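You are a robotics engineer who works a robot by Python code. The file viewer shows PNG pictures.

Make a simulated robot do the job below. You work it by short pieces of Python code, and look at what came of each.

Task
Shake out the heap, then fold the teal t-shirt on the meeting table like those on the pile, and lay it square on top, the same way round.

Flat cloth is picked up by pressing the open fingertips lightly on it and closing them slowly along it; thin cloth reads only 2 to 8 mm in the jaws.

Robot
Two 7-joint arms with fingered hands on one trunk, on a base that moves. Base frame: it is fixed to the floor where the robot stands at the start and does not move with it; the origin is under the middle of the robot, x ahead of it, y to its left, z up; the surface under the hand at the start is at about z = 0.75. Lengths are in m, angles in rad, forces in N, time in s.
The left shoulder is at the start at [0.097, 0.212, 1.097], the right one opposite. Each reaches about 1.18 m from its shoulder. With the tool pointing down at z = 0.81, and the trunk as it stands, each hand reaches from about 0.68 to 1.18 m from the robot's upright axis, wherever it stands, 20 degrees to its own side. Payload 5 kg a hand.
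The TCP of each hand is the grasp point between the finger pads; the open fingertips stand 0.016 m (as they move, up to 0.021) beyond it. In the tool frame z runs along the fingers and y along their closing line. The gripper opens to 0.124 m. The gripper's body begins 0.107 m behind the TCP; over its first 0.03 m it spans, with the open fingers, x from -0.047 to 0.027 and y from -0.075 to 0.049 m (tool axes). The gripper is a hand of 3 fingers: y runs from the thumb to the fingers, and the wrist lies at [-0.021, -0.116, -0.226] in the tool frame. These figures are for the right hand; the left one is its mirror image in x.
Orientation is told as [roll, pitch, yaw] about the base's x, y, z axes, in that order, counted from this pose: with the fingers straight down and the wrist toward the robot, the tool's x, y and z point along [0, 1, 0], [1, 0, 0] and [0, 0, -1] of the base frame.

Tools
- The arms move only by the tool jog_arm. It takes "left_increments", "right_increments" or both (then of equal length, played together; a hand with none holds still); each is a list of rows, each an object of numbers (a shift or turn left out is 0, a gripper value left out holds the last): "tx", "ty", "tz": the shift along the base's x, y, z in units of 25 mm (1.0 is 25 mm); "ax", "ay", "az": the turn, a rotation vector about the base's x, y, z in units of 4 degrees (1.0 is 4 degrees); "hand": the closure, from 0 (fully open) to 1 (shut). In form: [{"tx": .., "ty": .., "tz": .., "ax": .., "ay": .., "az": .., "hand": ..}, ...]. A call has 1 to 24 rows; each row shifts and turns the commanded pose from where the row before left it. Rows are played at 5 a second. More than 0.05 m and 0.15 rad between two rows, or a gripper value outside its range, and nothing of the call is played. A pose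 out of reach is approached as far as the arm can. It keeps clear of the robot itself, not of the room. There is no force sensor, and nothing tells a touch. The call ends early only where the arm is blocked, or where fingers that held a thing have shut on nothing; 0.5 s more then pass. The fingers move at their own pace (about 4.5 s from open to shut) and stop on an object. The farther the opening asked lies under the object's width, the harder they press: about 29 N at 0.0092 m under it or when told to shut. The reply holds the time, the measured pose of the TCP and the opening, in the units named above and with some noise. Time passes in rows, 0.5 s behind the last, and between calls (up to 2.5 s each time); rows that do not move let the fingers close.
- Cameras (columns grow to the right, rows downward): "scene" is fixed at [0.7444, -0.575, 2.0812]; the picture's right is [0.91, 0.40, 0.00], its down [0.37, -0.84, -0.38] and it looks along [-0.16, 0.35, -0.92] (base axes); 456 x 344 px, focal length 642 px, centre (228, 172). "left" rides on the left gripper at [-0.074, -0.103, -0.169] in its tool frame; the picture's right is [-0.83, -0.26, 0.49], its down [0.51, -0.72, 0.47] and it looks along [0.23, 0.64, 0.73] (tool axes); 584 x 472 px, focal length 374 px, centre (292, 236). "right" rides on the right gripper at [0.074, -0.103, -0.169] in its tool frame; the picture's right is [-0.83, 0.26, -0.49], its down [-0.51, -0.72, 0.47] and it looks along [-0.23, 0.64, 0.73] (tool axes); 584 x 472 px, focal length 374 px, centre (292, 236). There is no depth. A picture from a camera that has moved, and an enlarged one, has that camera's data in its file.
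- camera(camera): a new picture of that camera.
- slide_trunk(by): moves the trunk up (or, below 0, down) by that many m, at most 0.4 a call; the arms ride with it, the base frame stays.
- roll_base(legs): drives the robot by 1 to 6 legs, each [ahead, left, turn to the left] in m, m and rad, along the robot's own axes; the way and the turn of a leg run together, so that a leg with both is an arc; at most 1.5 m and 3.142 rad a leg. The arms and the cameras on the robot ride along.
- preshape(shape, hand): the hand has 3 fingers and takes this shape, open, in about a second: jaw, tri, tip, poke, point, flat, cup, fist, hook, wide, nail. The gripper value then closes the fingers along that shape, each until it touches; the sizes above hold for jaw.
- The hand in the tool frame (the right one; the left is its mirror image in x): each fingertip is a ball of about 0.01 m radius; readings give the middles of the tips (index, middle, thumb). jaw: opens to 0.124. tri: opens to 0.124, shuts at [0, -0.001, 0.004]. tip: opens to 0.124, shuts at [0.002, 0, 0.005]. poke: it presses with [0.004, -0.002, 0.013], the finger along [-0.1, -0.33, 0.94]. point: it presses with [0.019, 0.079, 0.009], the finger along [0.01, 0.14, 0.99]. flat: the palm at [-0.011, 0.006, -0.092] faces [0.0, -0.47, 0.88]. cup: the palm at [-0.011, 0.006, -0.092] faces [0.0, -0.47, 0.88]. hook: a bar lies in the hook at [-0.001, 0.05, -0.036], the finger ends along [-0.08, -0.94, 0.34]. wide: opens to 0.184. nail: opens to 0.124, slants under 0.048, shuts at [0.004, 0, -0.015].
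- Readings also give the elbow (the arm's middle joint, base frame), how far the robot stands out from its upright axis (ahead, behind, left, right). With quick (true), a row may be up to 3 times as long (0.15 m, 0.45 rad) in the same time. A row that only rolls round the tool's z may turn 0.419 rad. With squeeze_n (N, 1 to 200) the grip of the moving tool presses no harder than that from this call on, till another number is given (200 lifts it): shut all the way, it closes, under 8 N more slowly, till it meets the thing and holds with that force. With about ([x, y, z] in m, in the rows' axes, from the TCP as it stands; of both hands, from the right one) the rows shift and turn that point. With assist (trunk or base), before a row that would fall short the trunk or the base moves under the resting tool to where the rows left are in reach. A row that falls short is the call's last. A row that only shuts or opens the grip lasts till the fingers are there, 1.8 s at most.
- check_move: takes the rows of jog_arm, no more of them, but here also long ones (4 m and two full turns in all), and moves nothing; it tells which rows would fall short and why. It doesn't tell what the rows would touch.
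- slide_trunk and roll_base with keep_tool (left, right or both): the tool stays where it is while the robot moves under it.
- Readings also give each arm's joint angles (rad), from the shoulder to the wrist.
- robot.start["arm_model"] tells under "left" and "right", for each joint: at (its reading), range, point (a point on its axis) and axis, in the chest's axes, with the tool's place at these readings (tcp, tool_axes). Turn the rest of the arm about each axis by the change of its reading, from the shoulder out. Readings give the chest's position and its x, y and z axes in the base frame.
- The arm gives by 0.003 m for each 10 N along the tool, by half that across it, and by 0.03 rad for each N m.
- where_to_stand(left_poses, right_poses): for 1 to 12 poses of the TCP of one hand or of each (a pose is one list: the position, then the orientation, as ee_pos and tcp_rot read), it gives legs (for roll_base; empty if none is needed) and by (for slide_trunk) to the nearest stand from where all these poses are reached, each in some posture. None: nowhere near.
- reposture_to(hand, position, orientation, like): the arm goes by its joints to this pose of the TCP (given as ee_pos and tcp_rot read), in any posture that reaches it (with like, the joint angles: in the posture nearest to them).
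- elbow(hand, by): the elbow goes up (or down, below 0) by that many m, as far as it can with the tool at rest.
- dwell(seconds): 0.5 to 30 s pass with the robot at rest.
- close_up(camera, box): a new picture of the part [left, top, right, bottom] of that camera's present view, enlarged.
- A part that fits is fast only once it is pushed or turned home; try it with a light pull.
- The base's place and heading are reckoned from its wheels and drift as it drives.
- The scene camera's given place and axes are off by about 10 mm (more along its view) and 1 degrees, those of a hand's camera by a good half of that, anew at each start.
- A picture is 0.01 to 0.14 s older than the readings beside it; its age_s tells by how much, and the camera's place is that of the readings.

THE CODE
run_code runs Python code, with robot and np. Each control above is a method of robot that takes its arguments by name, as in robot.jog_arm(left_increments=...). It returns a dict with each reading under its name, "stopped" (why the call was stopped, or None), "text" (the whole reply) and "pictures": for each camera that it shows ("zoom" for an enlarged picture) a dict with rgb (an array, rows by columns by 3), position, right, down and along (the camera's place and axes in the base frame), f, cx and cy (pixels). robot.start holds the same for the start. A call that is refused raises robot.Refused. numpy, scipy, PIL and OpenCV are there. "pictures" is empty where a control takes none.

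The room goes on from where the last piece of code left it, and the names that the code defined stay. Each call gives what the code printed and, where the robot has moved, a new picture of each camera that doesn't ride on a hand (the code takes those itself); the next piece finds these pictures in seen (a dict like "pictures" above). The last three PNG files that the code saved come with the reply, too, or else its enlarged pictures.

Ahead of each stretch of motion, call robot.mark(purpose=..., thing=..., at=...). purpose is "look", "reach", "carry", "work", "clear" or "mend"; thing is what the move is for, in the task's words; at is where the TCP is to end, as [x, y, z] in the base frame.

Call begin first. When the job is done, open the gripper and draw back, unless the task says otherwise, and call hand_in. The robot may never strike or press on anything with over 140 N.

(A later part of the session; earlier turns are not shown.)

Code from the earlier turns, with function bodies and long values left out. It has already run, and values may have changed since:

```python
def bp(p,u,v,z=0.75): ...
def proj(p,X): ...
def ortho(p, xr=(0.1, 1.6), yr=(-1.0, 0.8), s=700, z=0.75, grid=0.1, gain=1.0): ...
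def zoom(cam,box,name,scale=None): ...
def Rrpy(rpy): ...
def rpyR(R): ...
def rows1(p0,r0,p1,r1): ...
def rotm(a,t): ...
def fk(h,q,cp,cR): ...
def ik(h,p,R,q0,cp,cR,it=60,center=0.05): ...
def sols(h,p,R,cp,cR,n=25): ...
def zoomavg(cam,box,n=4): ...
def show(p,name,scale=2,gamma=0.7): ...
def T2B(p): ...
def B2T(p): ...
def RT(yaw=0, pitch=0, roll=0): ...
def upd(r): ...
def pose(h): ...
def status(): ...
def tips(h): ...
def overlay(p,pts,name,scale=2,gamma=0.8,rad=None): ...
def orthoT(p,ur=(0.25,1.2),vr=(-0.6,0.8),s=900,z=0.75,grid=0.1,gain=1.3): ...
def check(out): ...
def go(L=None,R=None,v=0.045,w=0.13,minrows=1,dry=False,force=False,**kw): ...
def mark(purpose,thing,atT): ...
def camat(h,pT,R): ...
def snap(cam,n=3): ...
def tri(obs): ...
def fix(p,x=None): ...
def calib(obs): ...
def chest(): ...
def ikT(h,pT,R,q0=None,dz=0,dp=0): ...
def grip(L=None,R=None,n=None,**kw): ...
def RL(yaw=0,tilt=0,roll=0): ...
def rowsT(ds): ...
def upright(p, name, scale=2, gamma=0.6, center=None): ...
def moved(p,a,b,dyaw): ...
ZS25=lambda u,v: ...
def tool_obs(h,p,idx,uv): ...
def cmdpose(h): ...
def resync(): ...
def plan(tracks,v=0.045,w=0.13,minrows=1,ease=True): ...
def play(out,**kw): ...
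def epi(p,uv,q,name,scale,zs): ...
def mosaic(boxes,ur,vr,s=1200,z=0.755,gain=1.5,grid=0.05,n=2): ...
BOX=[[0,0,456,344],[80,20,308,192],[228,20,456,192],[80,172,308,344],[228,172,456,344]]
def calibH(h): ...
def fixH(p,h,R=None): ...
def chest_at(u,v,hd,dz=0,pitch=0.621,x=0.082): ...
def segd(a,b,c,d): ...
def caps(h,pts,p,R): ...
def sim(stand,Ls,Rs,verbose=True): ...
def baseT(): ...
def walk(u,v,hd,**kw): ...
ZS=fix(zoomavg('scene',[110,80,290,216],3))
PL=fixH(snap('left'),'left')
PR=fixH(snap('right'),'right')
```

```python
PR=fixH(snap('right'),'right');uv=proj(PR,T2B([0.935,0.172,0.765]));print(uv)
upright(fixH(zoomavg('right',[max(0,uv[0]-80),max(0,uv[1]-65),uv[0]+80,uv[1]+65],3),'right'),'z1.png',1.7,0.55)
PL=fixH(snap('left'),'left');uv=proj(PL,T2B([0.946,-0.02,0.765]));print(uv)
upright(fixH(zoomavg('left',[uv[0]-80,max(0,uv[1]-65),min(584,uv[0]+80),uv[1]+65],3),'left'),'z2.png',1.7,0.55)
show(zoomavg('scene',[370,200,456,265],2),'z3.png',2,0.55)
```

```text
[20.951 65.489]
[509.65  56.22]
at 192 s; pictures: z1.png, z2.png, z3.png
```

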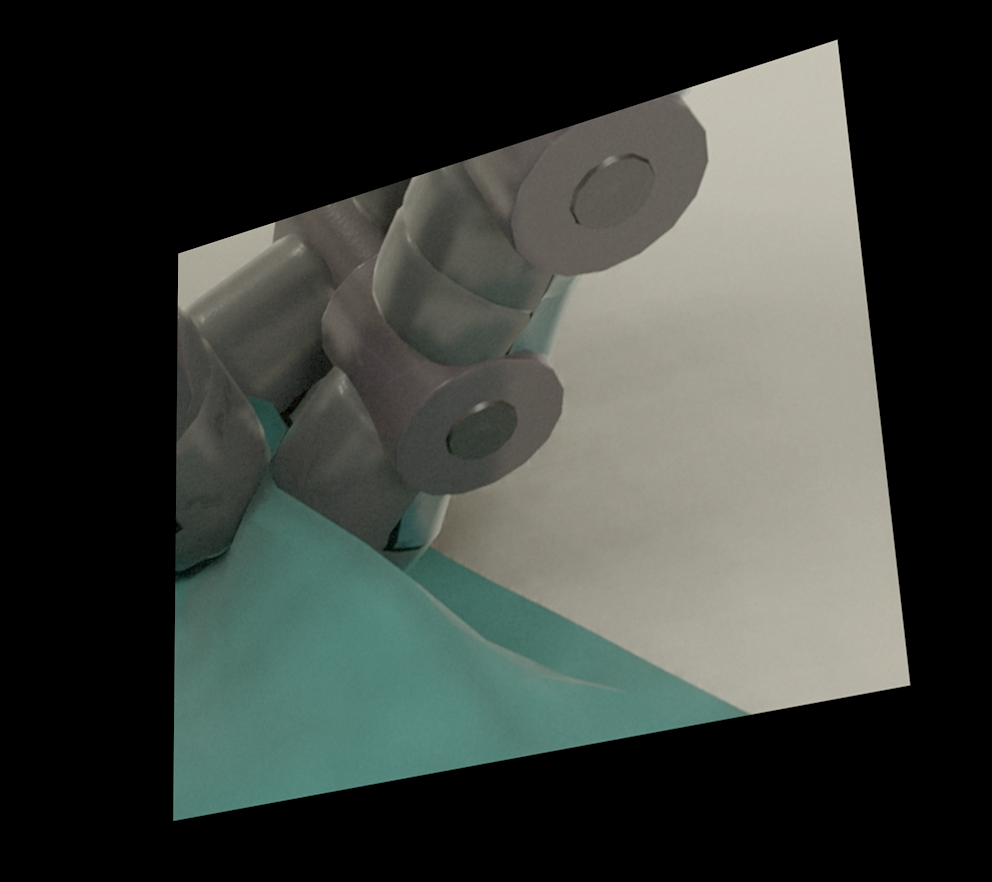

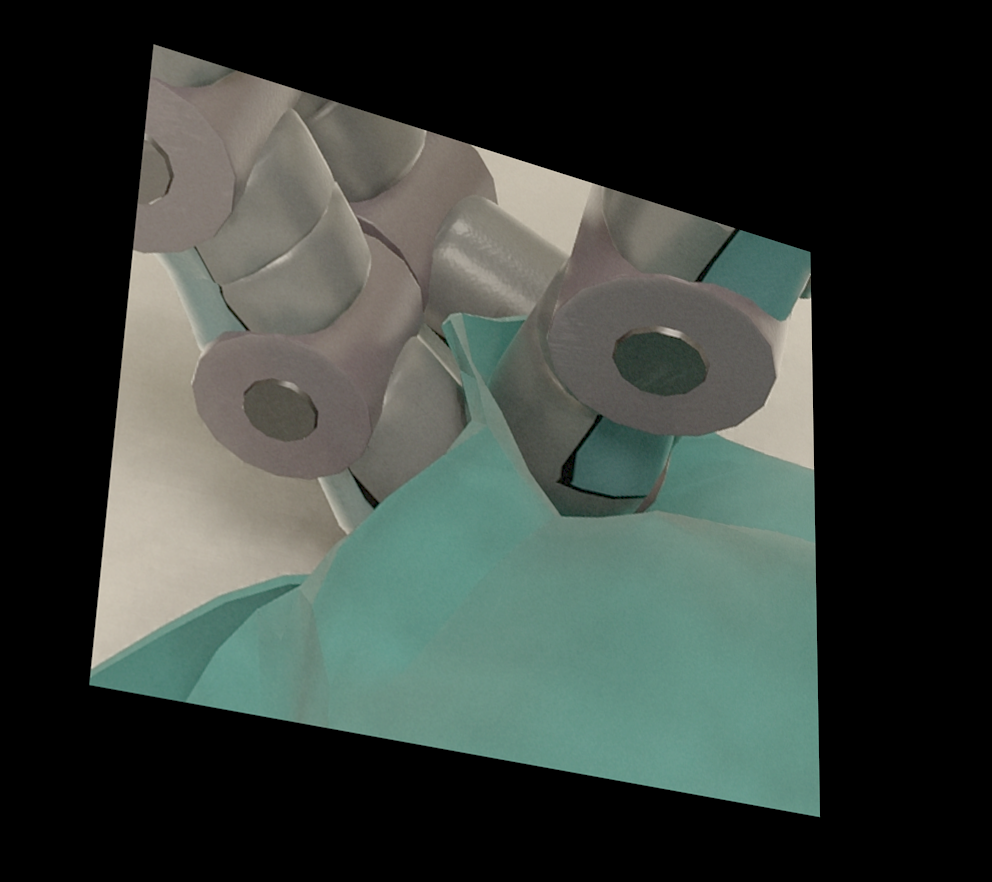

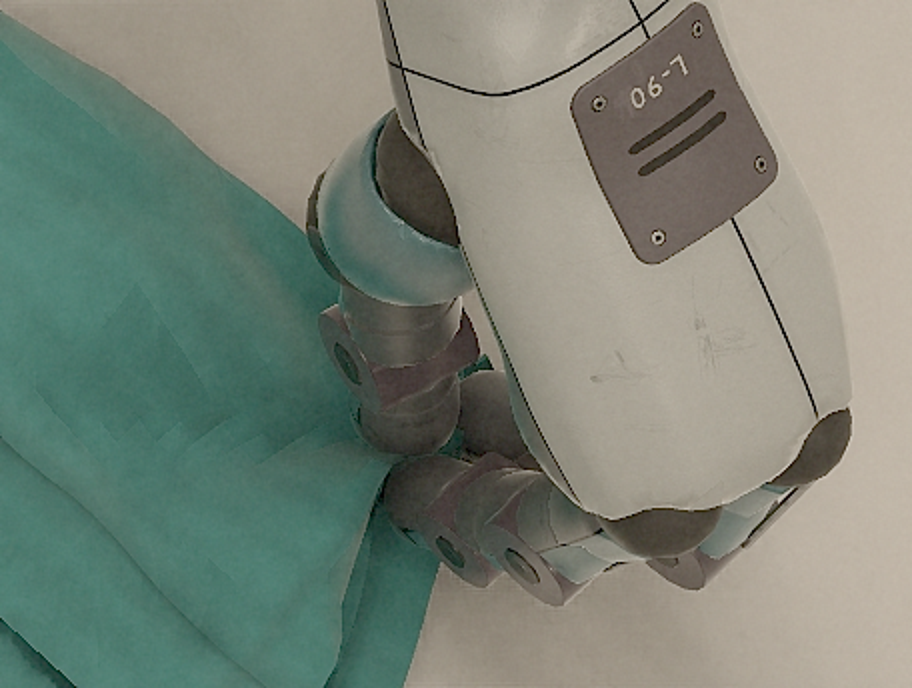

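```python
mark('mend','hem of the teal t-shirt',[0.924,0.174,0.762])
go(L=[([0.932,0.173,0.79],None,0.9)],v=0.015)
grip(L=0.52,n=1)
go(L=[([0.925,0.174,0.785],RL(-0.3,-0.03)),([0.925,0.174,0.762],RL(-0.3,-0.03))],v=0.015)
status()
show(zoomavg('left',[220,200,460,440],1),'z1.png',1.3,0.6)
go(L=[([0.925,0.174,0.762],None,1.0)],minrows=12)
play({h:[dict(hand=1.0,tz=0.004)]*3 for h in ['left']})
status()
show(zoomavg('left',[220,200,460,440],1),'z2.png',1.5,0.6)
upright(fixH(zoomavg('right',[0,0,110,130],3),'right'),'z3.png',1.7,0.55)
```

```text
left T [0.926 0.173 0.765] rpyT [ 0.    0.03 -0.3 ] open 0.057 q [1.936, 0.445, -1.314, 1.108, 1.077, -1.016, 0.394] elb [0.45 0.46 0.99]
right T [ 0.945 -0.019  0.768] rpyT [-0.    0.06  0.3 ] open 0.003 q [1.963, 0.374, -1.323, 0.977, 1.127, -1.021, 0.323] elb [ 0.46 -0.28  1.  ]
t 195.0 base T [-0.082  0.073] 0.0 chest [-0.     0.074  1.109] [0.7963, -0.1667, -0.5814] [-0.287, 0.277]
left T [0.925 0.172 0.764] rpyT [ 0.    0.03 -0.3 ] open 0.0073 q [1.934, 0.445, -1.314, 1.112, 1.075, -1.016, 0.396] elb [0.45 0.46 0.99]
right T [ 0.946 -0.02   0.767] rpyT [0.   0.06 0.3 ] open 0.003 q [1.963, 0.374, -1.323, 0.977, 1.127, -1.021, 0.323] elb [ 0.46 -0.28  1.  ]
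t 199.1 base T [-0.082  0.073] 0.0 chest [0.001 0.074 1.109] [0.7961, -0.1667, -0.5818] [-0.287, 0.277]
at 199 s; pictures: scene, z1.png, z2.png, z3.png
```

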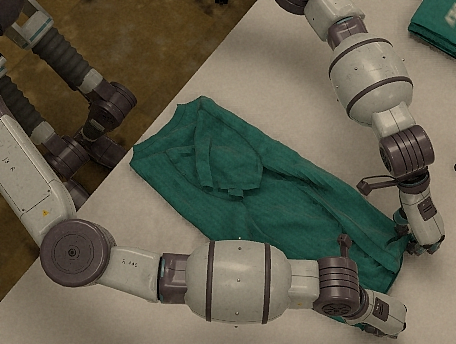

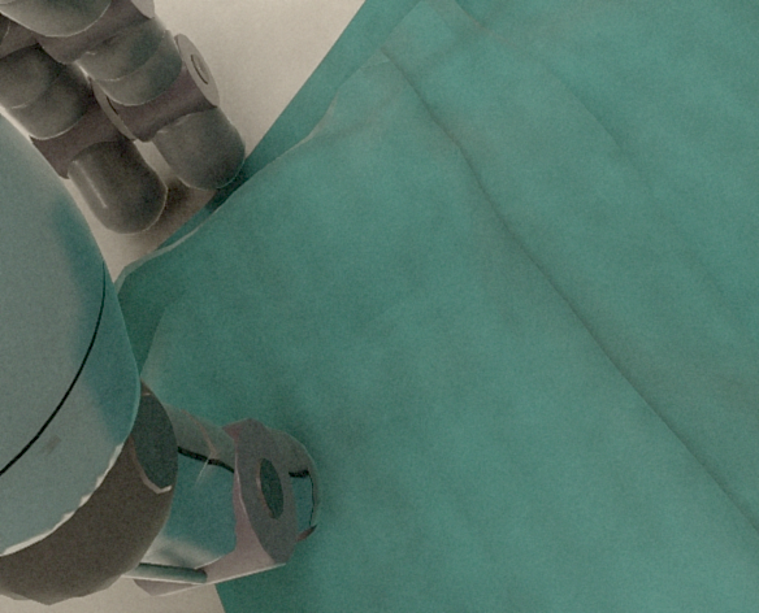

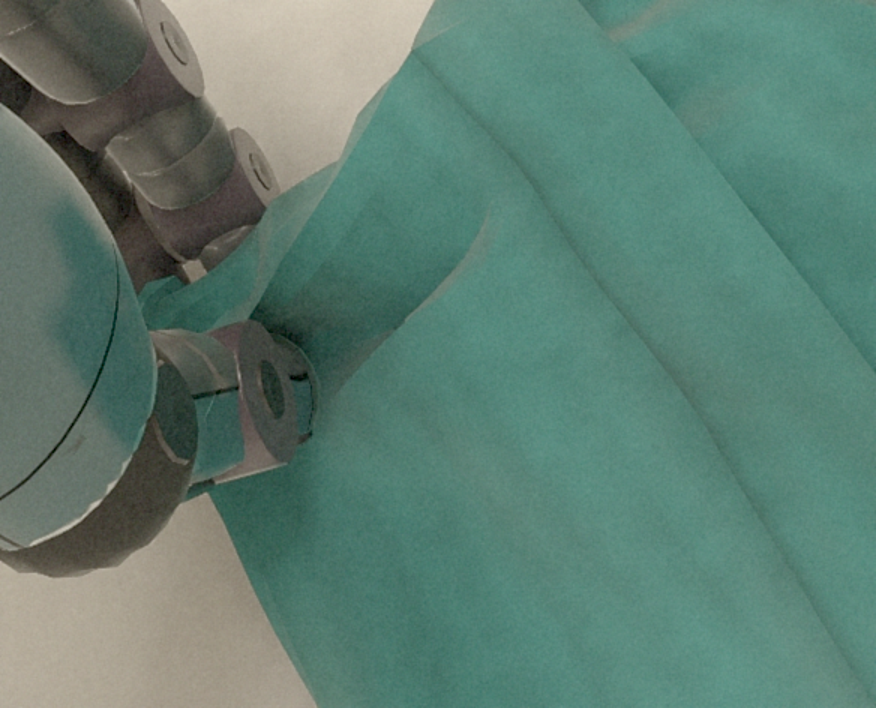

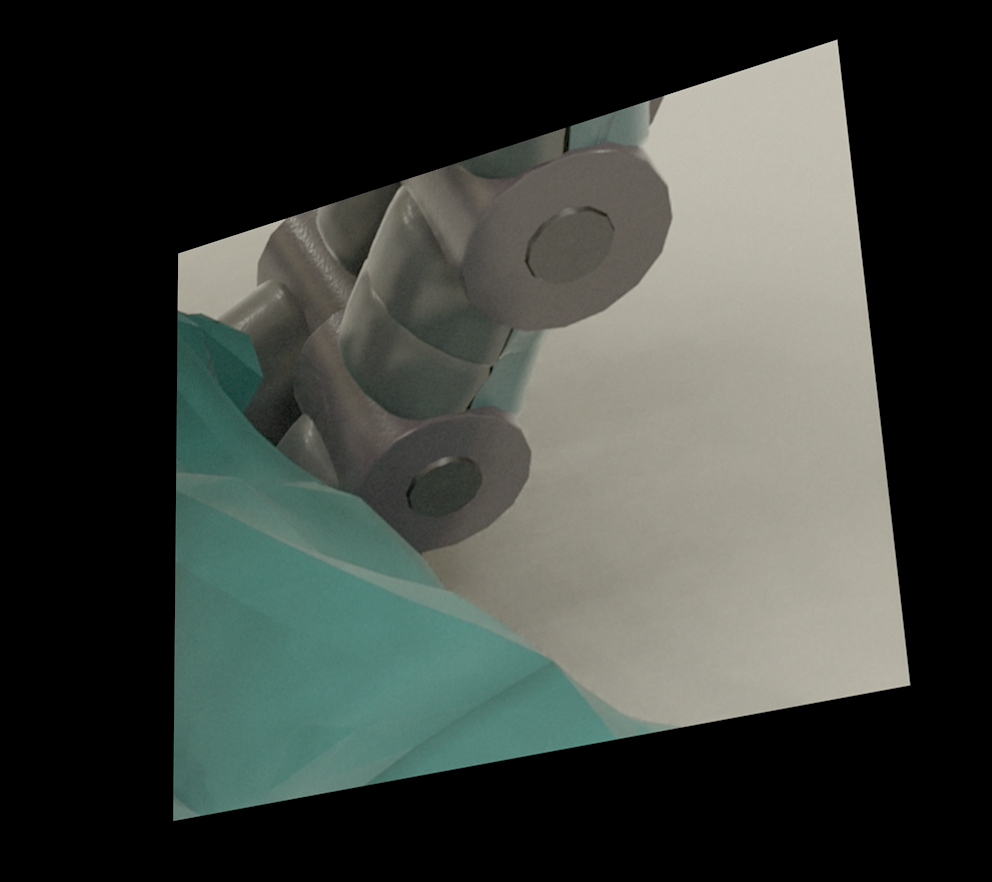

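```python
mark('work','teal t-shirt: fold the hem to the shoulders',[0.975,-0.02,0.84])
go(L=[([0.955,0.173,0.795],RL(-0.3,0.05)),([0.955,0.173,0.84],RL(-0.28,0.1))],R=[([0.975,-0.02,0.795],RL(0.3,0.05)),([0.975,-0.02,0.84],RL(0.28,0.1))],v=0.025)
status()
mosaic(BOX,(0.25,1.05),(-0.25,0.4),1400,z=0.765).save('z1.png')
show(snap('left',1),'z2.png',1.6,0.55);show(snap('right',1),'z3.png',1.6,0.55)
```

```text
left T [0.955 0.172 0.84 ] rpyT [ 0.   -0.1  -0.28] open 0.0032 q [1.995, 0.459, -1.29, 1.138, 1.028, -0.979, 0.445] elb [0.46 0.47 1.02]
right T [ 0.975 -0.021  0.841] rpyT [-0.   -0.1   0.28] open 0.003 q [2.011, 0.41, -1.299, 1.037, 1.066, -0.946, 0.386] elb [ 0.46 -0.3   1.02]
t 201.3 base T [-0.082  0.073] 0.0 chest [0.001 0.074 1.109] [0.7958, -0.1667, -0.5822] [-0.287, 0.277]
at 201 s; pictures: scene, z1.png, z2.png, z3.png
```

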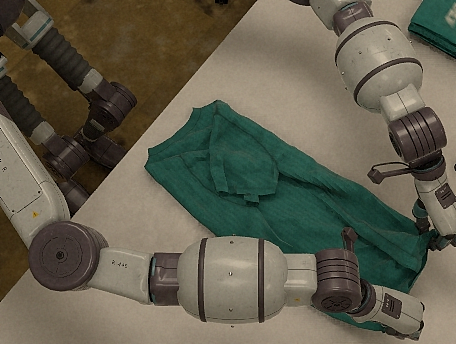

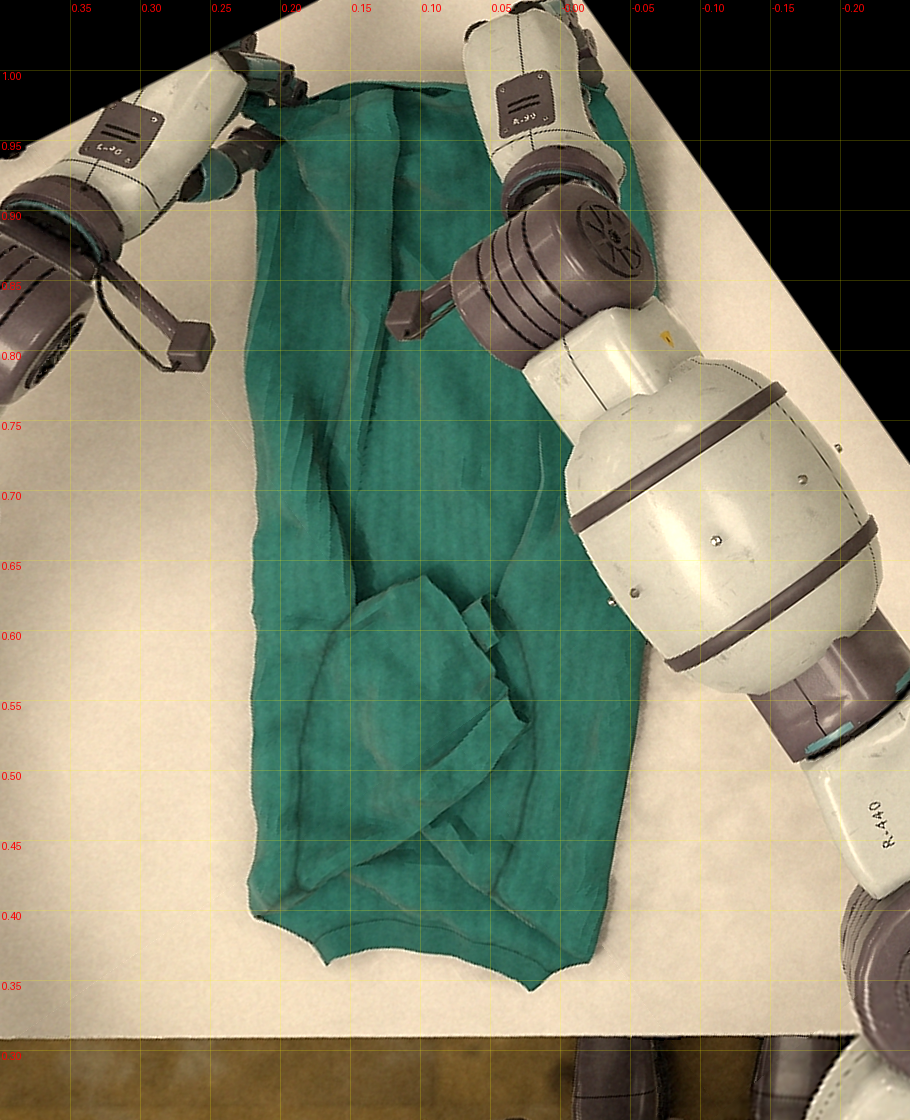

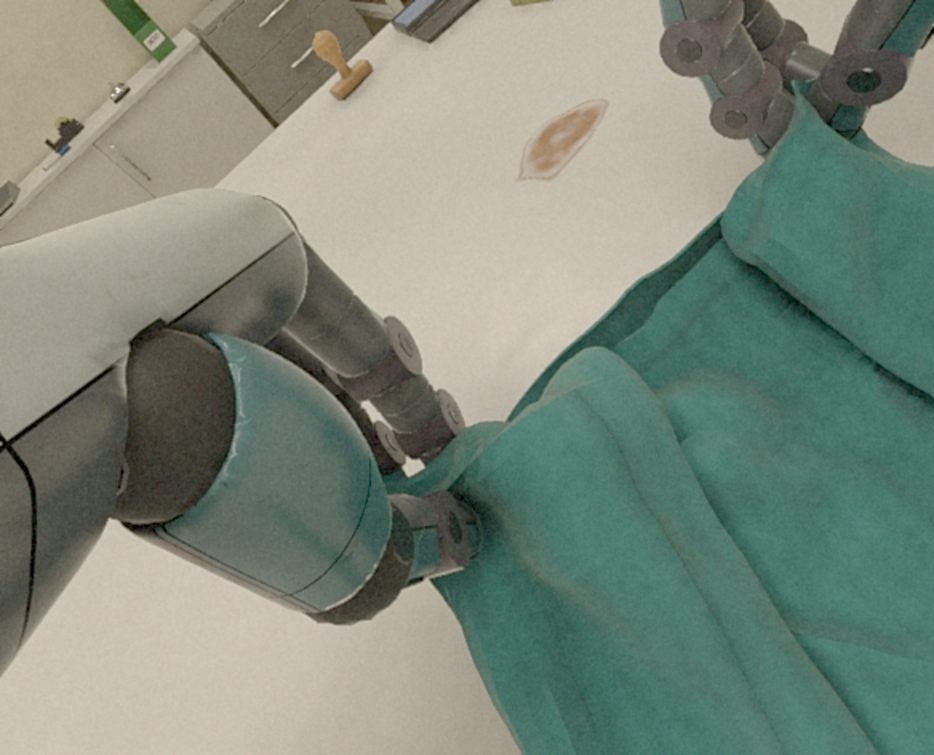

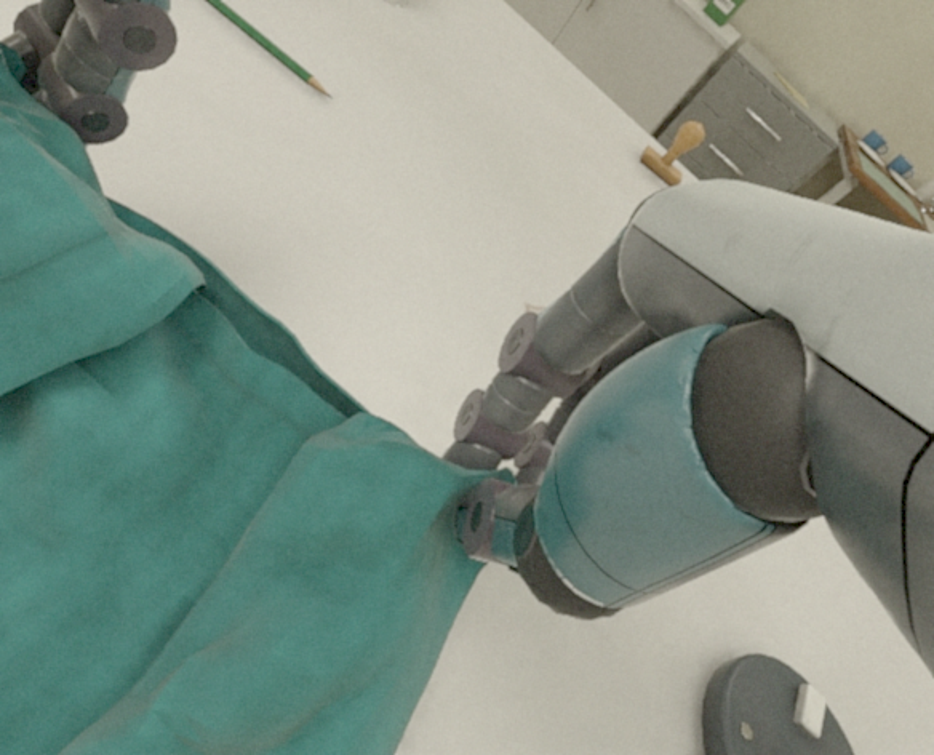

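```python
mark('work','teal t-shirt: fold the hem to the shoulders',[0.42,0.005,0.805])
go(L=[([0.88,0.176,0.92],RL(-0.28,0.1)),([0.755,0.181,0.985],RL(-0.3,0.05))],R=[([0.89,-0.017,0.925],RL(0.28,0.1)),([0.755,-0.012,0.998],RL(0.3,0.05))],v=0.04)
walk(-0.205,0.08,0.0)
status()
show(snap('scene',1),'z1.png',2,0.55)
go(L=[([0.55,0.19,0.935],RL(-0.33,0.0)),([0.48,0.193,0.86],RL(-0.35,-0.08))],R=[([0.535,0.0,0.94],RL(0.33,0.0)),([0.455,0.003,0.86],RL(0.35,-0.08))],v=0.035)
status()
mosaic(BOX,(0.25,0.85),(-0.2,0.4),1500,z=0.765).save('z2.png')
show(snap('left',1),'z3.png',1.6,0.55)
```

```text
left T [0.633 0.188 0.985] rpyT [ 0.   -0.05 -0.3 ] open 0.003 q [2.105, 0.74, -1.223, 1.787, 1.107, -1.34, 0.724] elb [0.27 0.59 1.08]
right T [ 0.633 -0.004  0.998] rpyT [-0.   -0.05  0.3 ] open 0.003 q [2.143, 0.703, -1.246, 1.772, 1.119, -1.349, 0.747] elb [ 0.28 -0.41  1.09]
t 205.7 base T [-0.203  0.083] -0.006 chest [-0.121  0.082  1.108] [0.7953, -0.1654, -0.5832] [-0.286, 0.278]
left T [0.48  0.192 0.859] rpyT [-0.    0.08 -0.35] open 0.003 q [1.948, 0.894, -1.288, 2.145, 1.059, -1.363, 0.888] elb [0.21 0.64 1.03]
right T [0.455 0.002 0.86 ] rpyT [0.   0.08 0.35] open 0.003 q [1.979, 0.852, -1.332, 2.199, 1.035, -1.391, 0.984] elb [ 0.23 -0.47  1.03]
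t 208.8 base T [-0.203  0.083] -0.006 chest [-0.122  0.082  1.108] [0.7956, -0.1653, -0.5829] [-0.286, 0.278]
at 209 s; pictures: scene, z1.png, z2.png, z3.png
```

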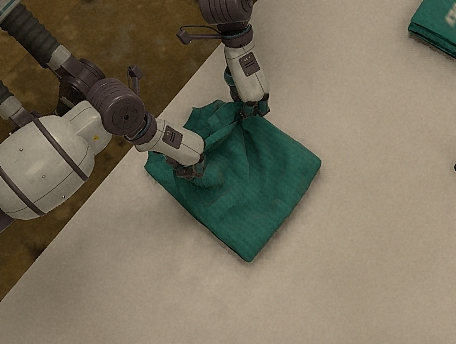

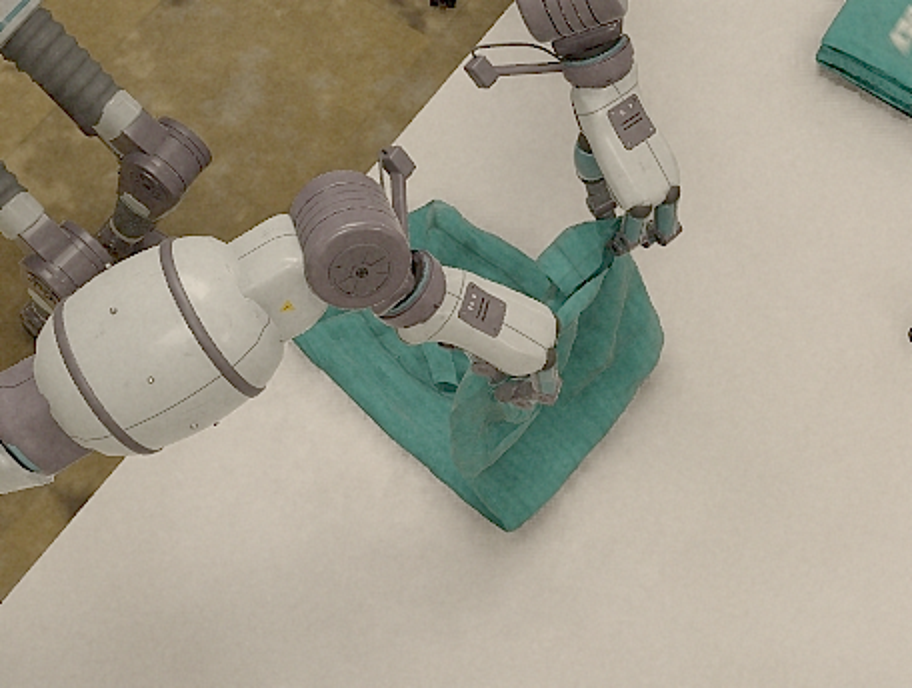

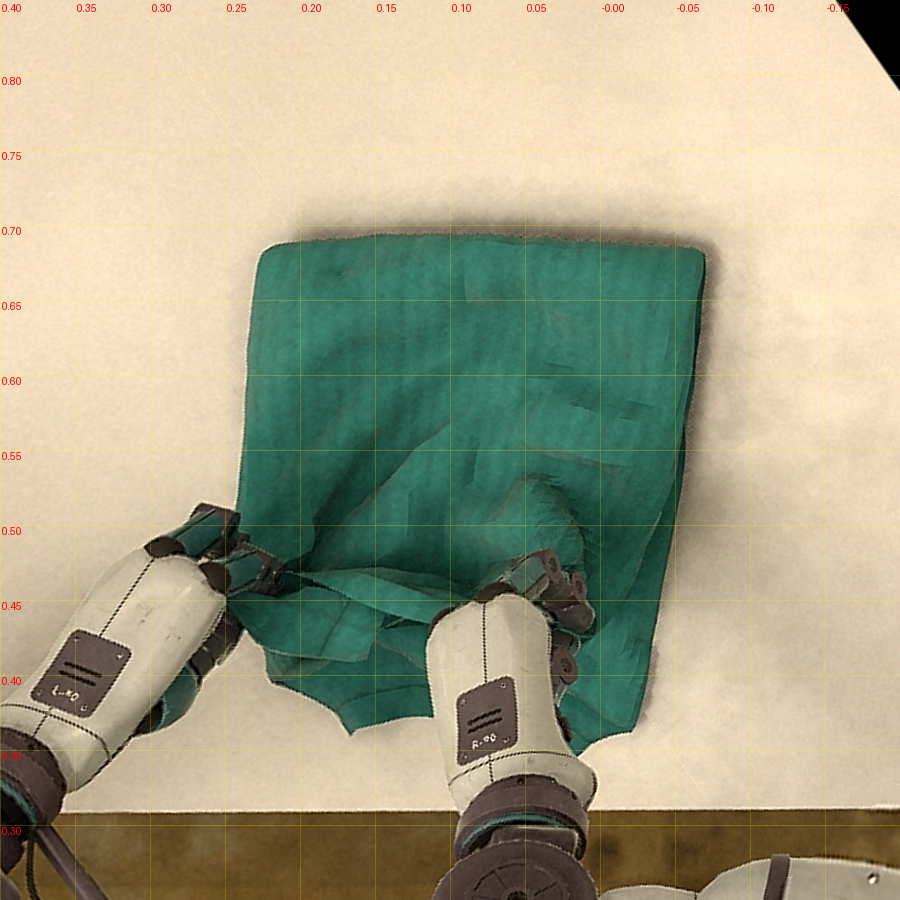

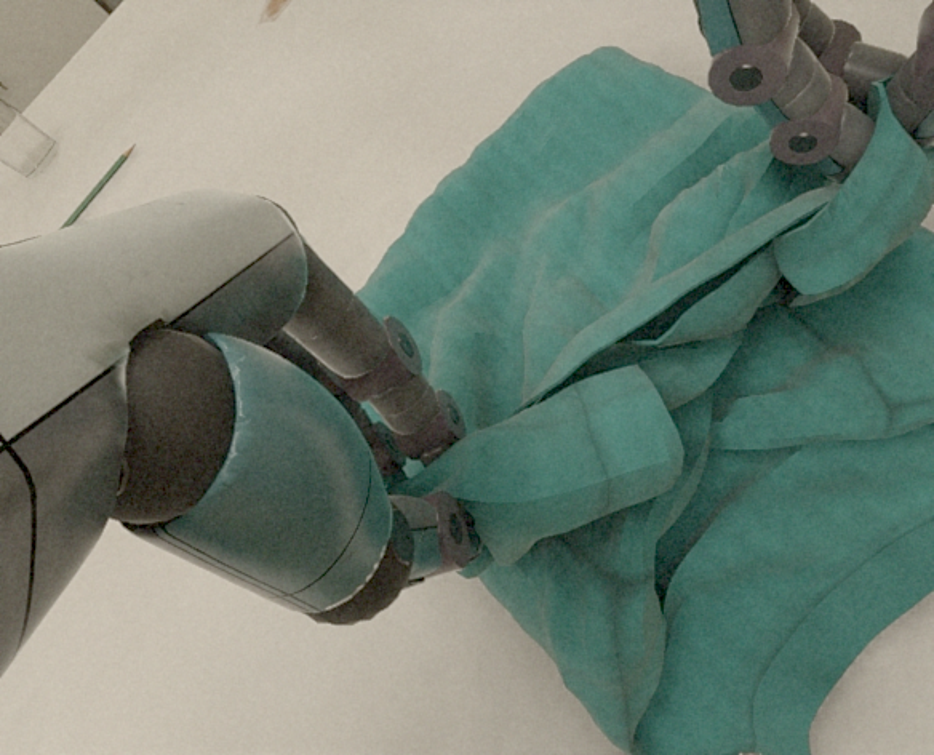

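```python
PL=fixH(snap('left'),'left');PR=fixH(snap('right'),'right')
ZL=upright(PL,'z1.png',2,0.55);ZR=upright(PR,'z2.png',2,0.55)
show(zoomavg('scene',[140,85,300,205],3),'z3.png',2.5,0.5)
```

```text
at 209 s; pictures: z1.png, z2.png, z3.png
```

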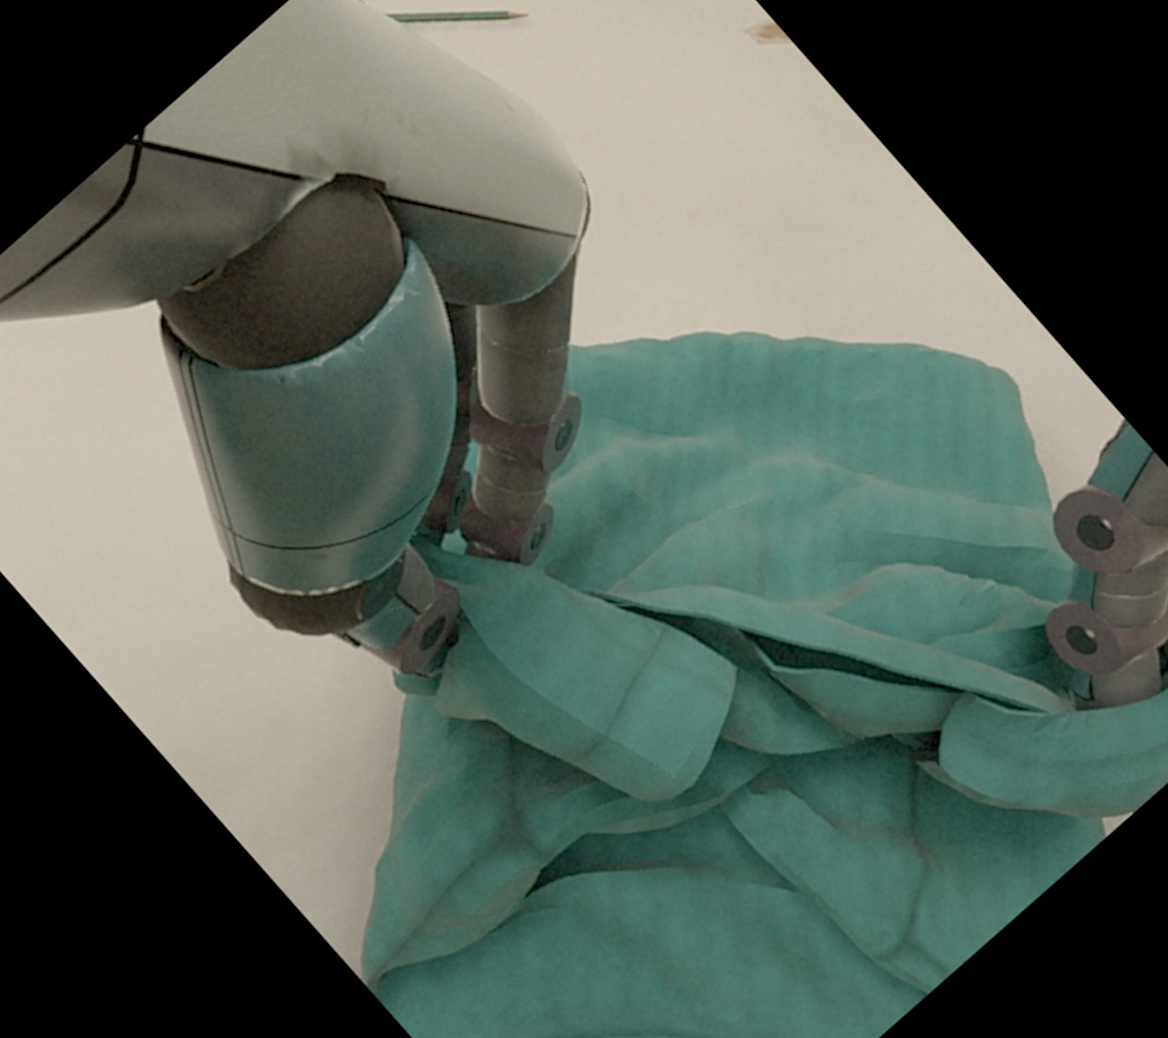

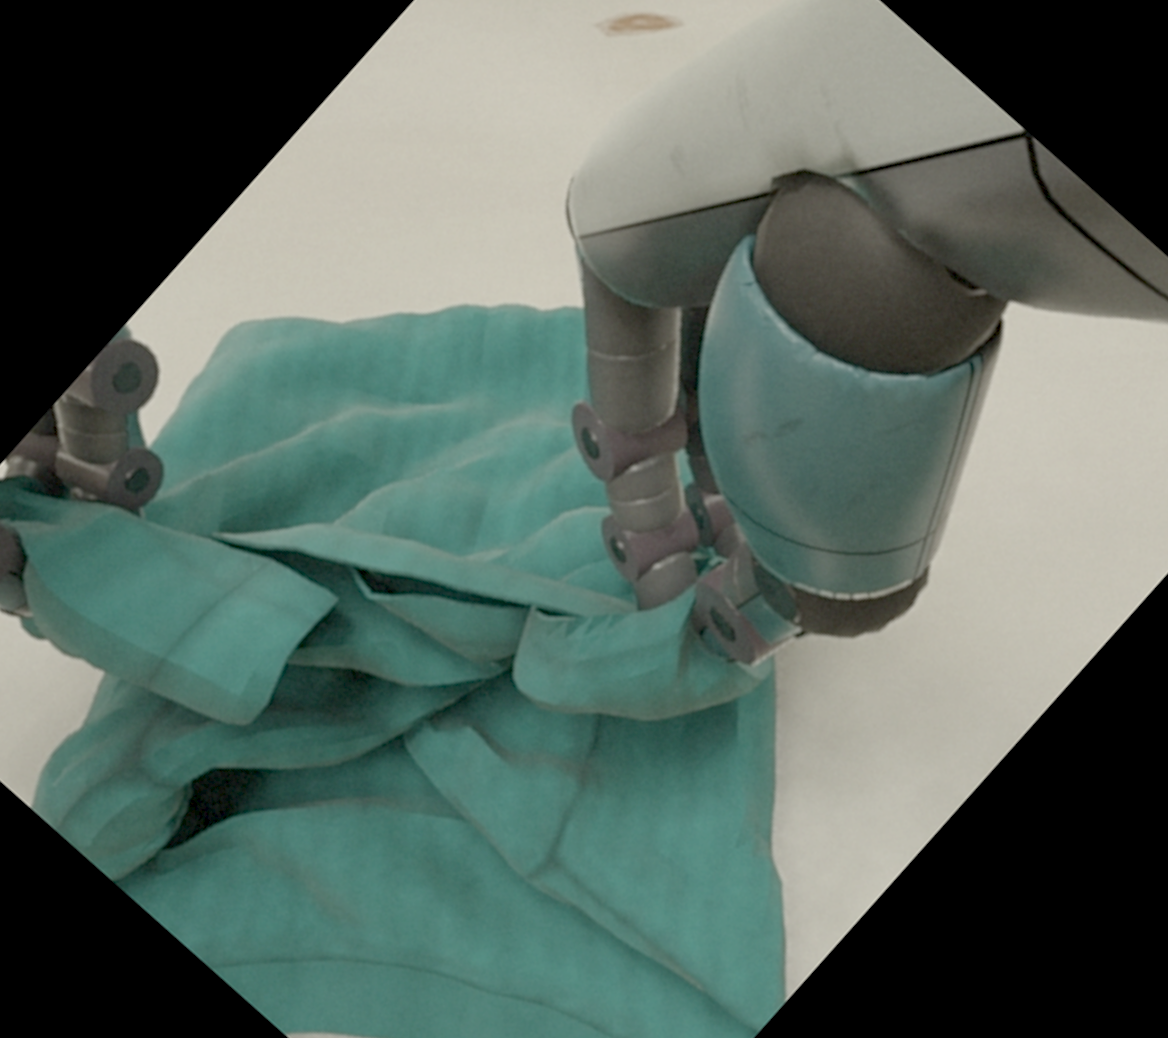

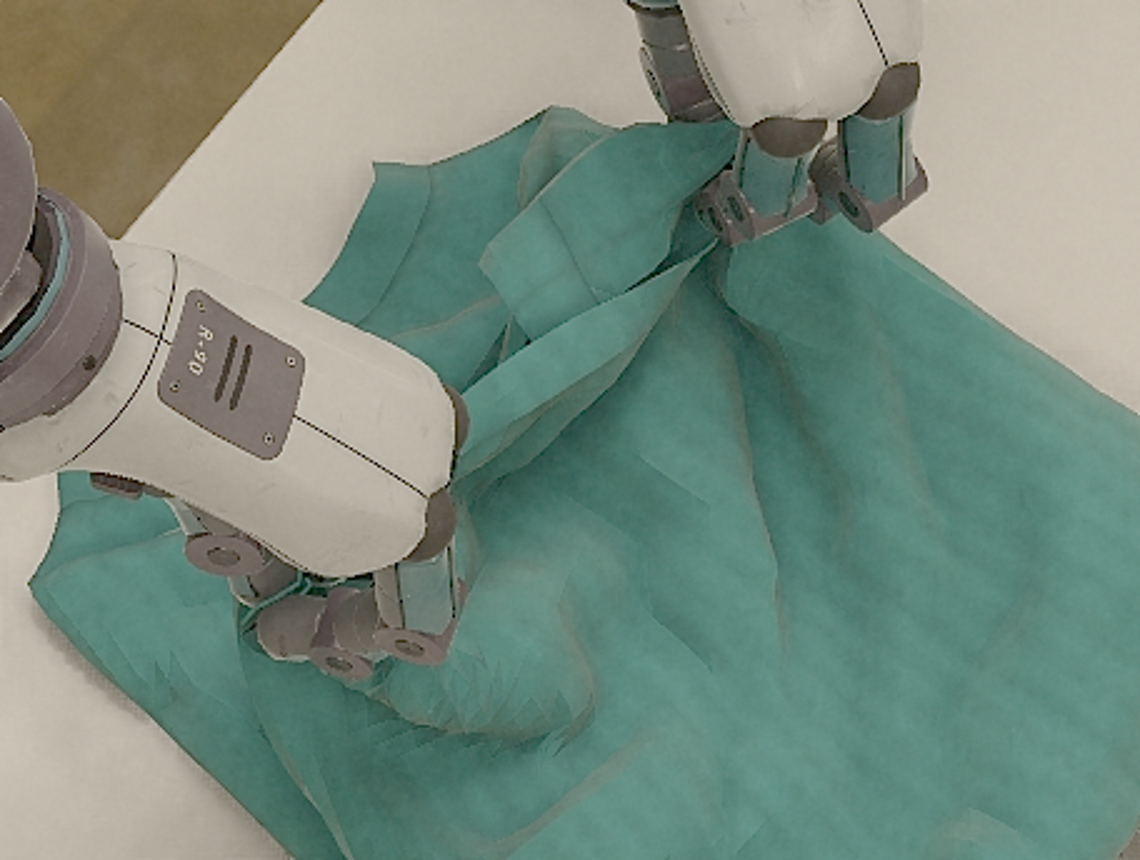

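```python
mark('work','teal t-shirt: fold the hem to the shoulders',[0.395,0.0,0.797])
go(L=[([0.45,0.196,0.828],RL(-0.38,-0.15)),([0.432,0.197,0.803],RL(-0.4,-0.15))],R=[([0.418,0.0,0.825],RL(0.38,-0.15)),([0.395,0.0,0.797],RL(0.4,-0.15))],v=0.02)
status()
PL=fixH(snap('left'),'left');PR=fixH(snap('right'),'right')
ZL=upright(PL,'z1.png',1.7,0.55);ZR=upright(PR,'z2.png',1.7,0.55)
mosaic(BOX,(0.25,0.85),(-0.2,0.4),1500,z=0.77).save('z3.png')
```

```text
left T [0.431 0.196 0.802] rpyT [-0.    0.15 -0.4 ] open 0.0027 q [1.878, 0.929, -1.339, 2.215, 1.031, -1.34, 0.88] elb [0.2  0.66 1.01]
right T [ 0.395 -0.     0.798] rpyT [0.   0.15 0.4 ] open 0.003 q [1.901, 0.883, -1.391, 2.292, 0.986, -1.382, 1.009] elb [ 0.21 -0.48  1.01]
t 210.8 base T [-0.203  0.083] -0.006 chest [-0.122  0.082  1.108] [0.7956, -0.1655, -0.5828] [-0.286, 0.278]
at 211 s; pictures: scene, z1.png, z2.png, z3.png
```

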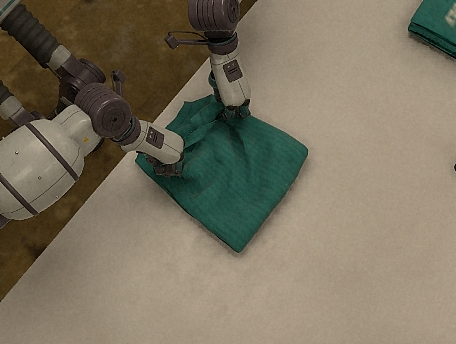

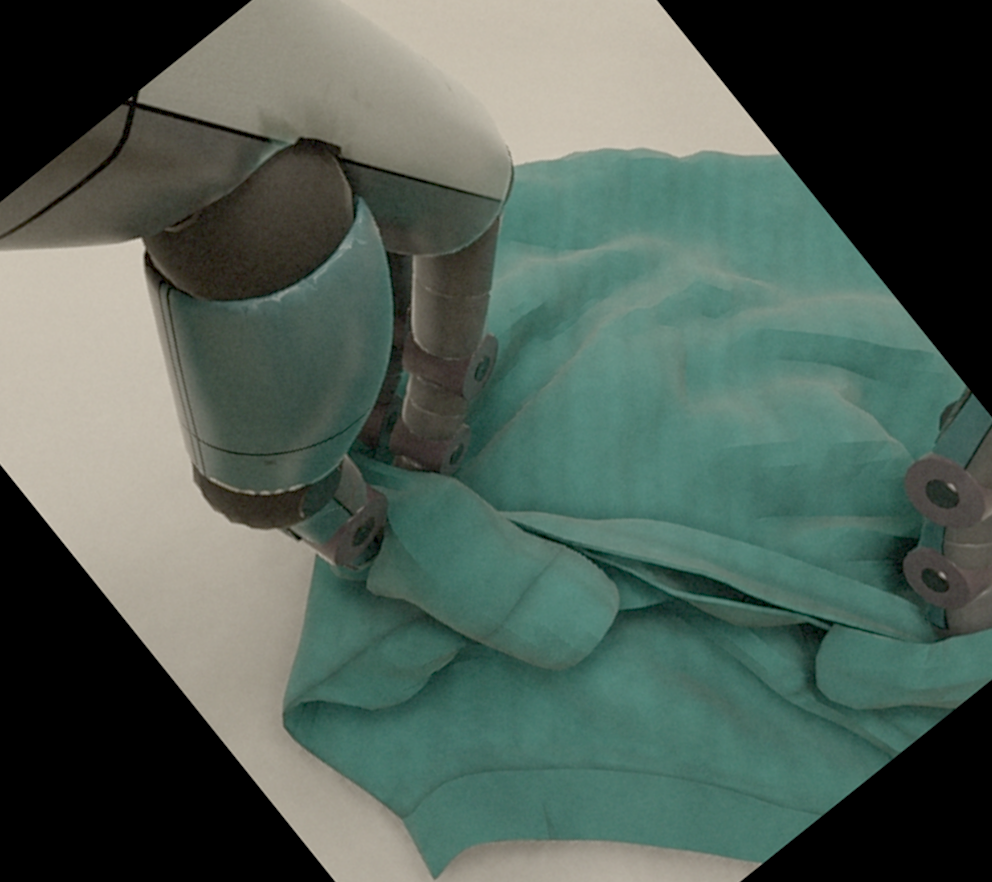

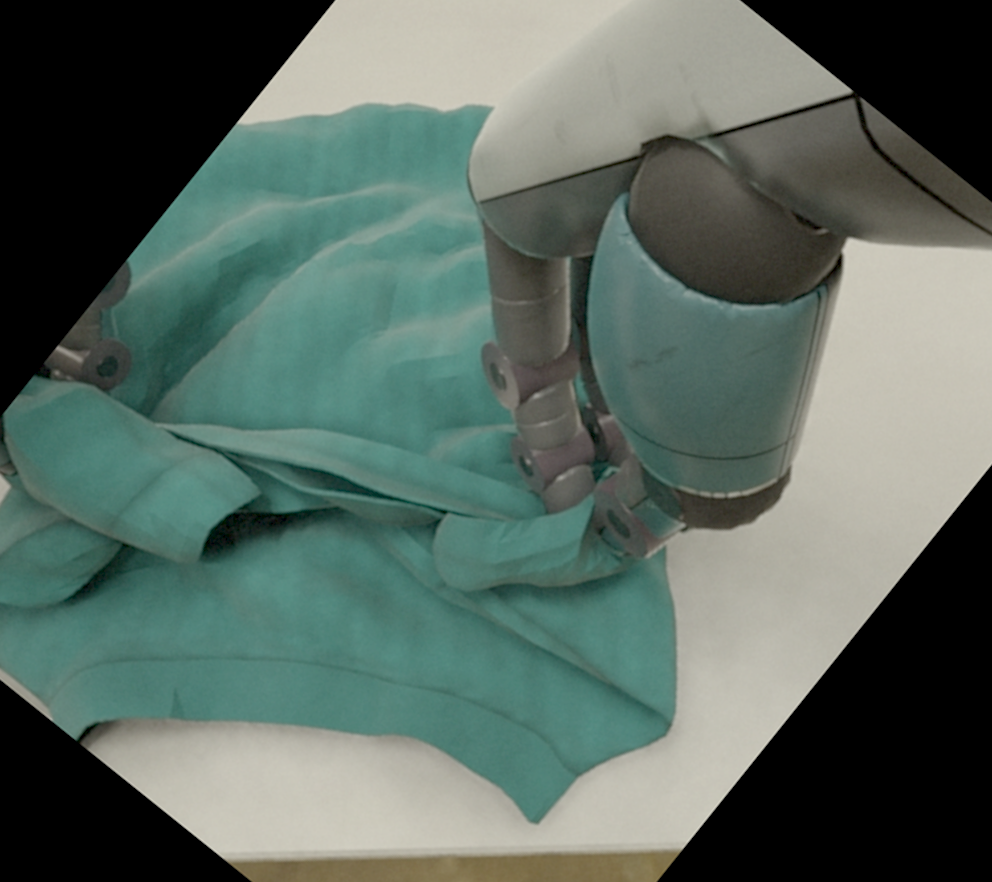

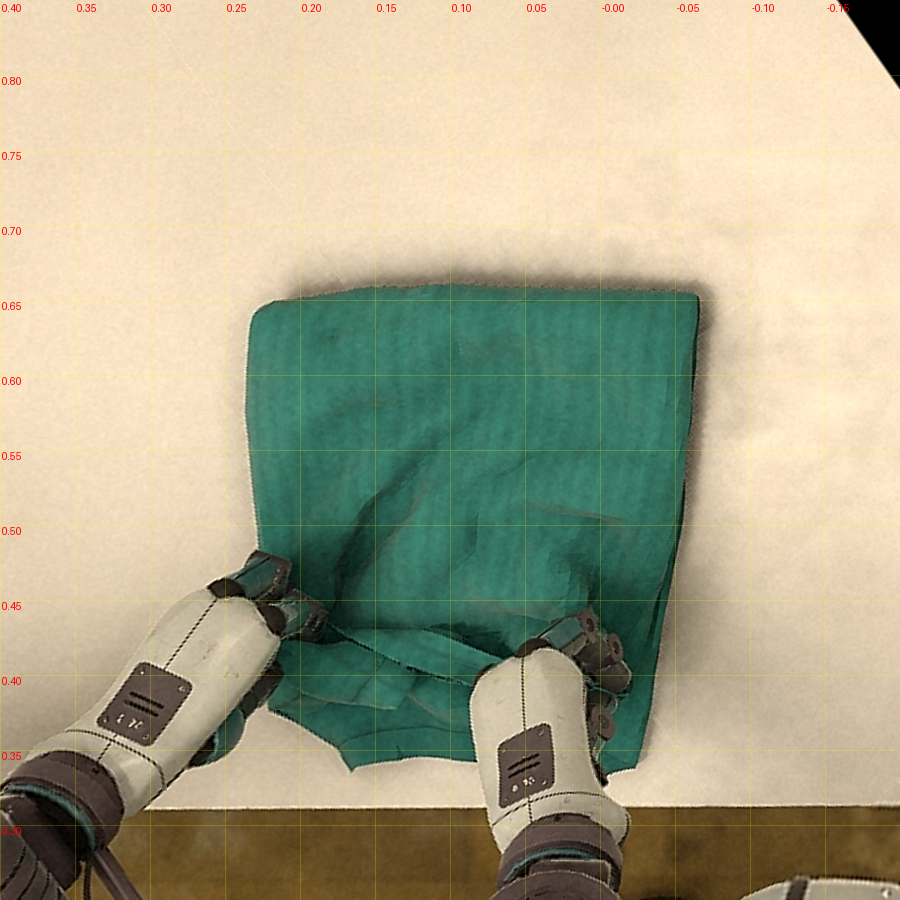

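```python
mark('clear','hem of the teal t-shirt',[0.37,0.0,0.84])
grip(L=0.72,R=0.72,n=1)
go(L=[([0.408,0.2,0.807],None,0.62),([0.39,0.203,0.825],RL(-0.42,-0.1),0.55),([0.395,0.205,0.86],RL(-0.45,-0.05),0.5)],R=[([0.375,-0.003,0.803],None,0.62),([0.36,-0.006,0.822],RL(0.42,-0.1),0.55),([0.37,-0.01,0.86],RL(0.45,-0.05),0.5)],v=0.02)
status()
```

```text
left T [0.395 0.205 0.86 ] rpyT [-0.    0.05 -0.45] open 0.0595 q [1.918, 1.025, -1.279, 2.363, 1.054, -1.323, 0.894] elb [0.16 0.68 1.03]
right T [ 0.37  -0.01   0.861] rpyT [0.   0.05 0.45] open 0.059 q [1.953, 0.967, -1.321, 2.416, 1.026, -1.365, 0.993] elb [ 0.19 -0.5   1.03]
t 214.1 base T [-0.203  0.083] -0.006 chest [-0.122  0.082  1.109] [0.7958, -0.1654, -0.5825] [-0.286, 0.278]
at 214 s; pictures: scene
```

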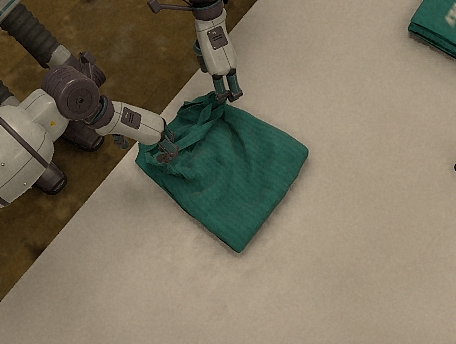

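```python
PL=fixH(snap('left'),'left');PR=fixH(snap('right'),'right')
ZL=upright(PL,'z1.png',1.9,0.55);ZR=upright(PR,'z2.png',1.9,0.55)
mosaic(BOX,(0.25,0.75),(-0.15,0.35),1900,z=0.77).save('z3.png')
```

```text
at 215 s; pictures: z1.png, z2.png, z3.png
```

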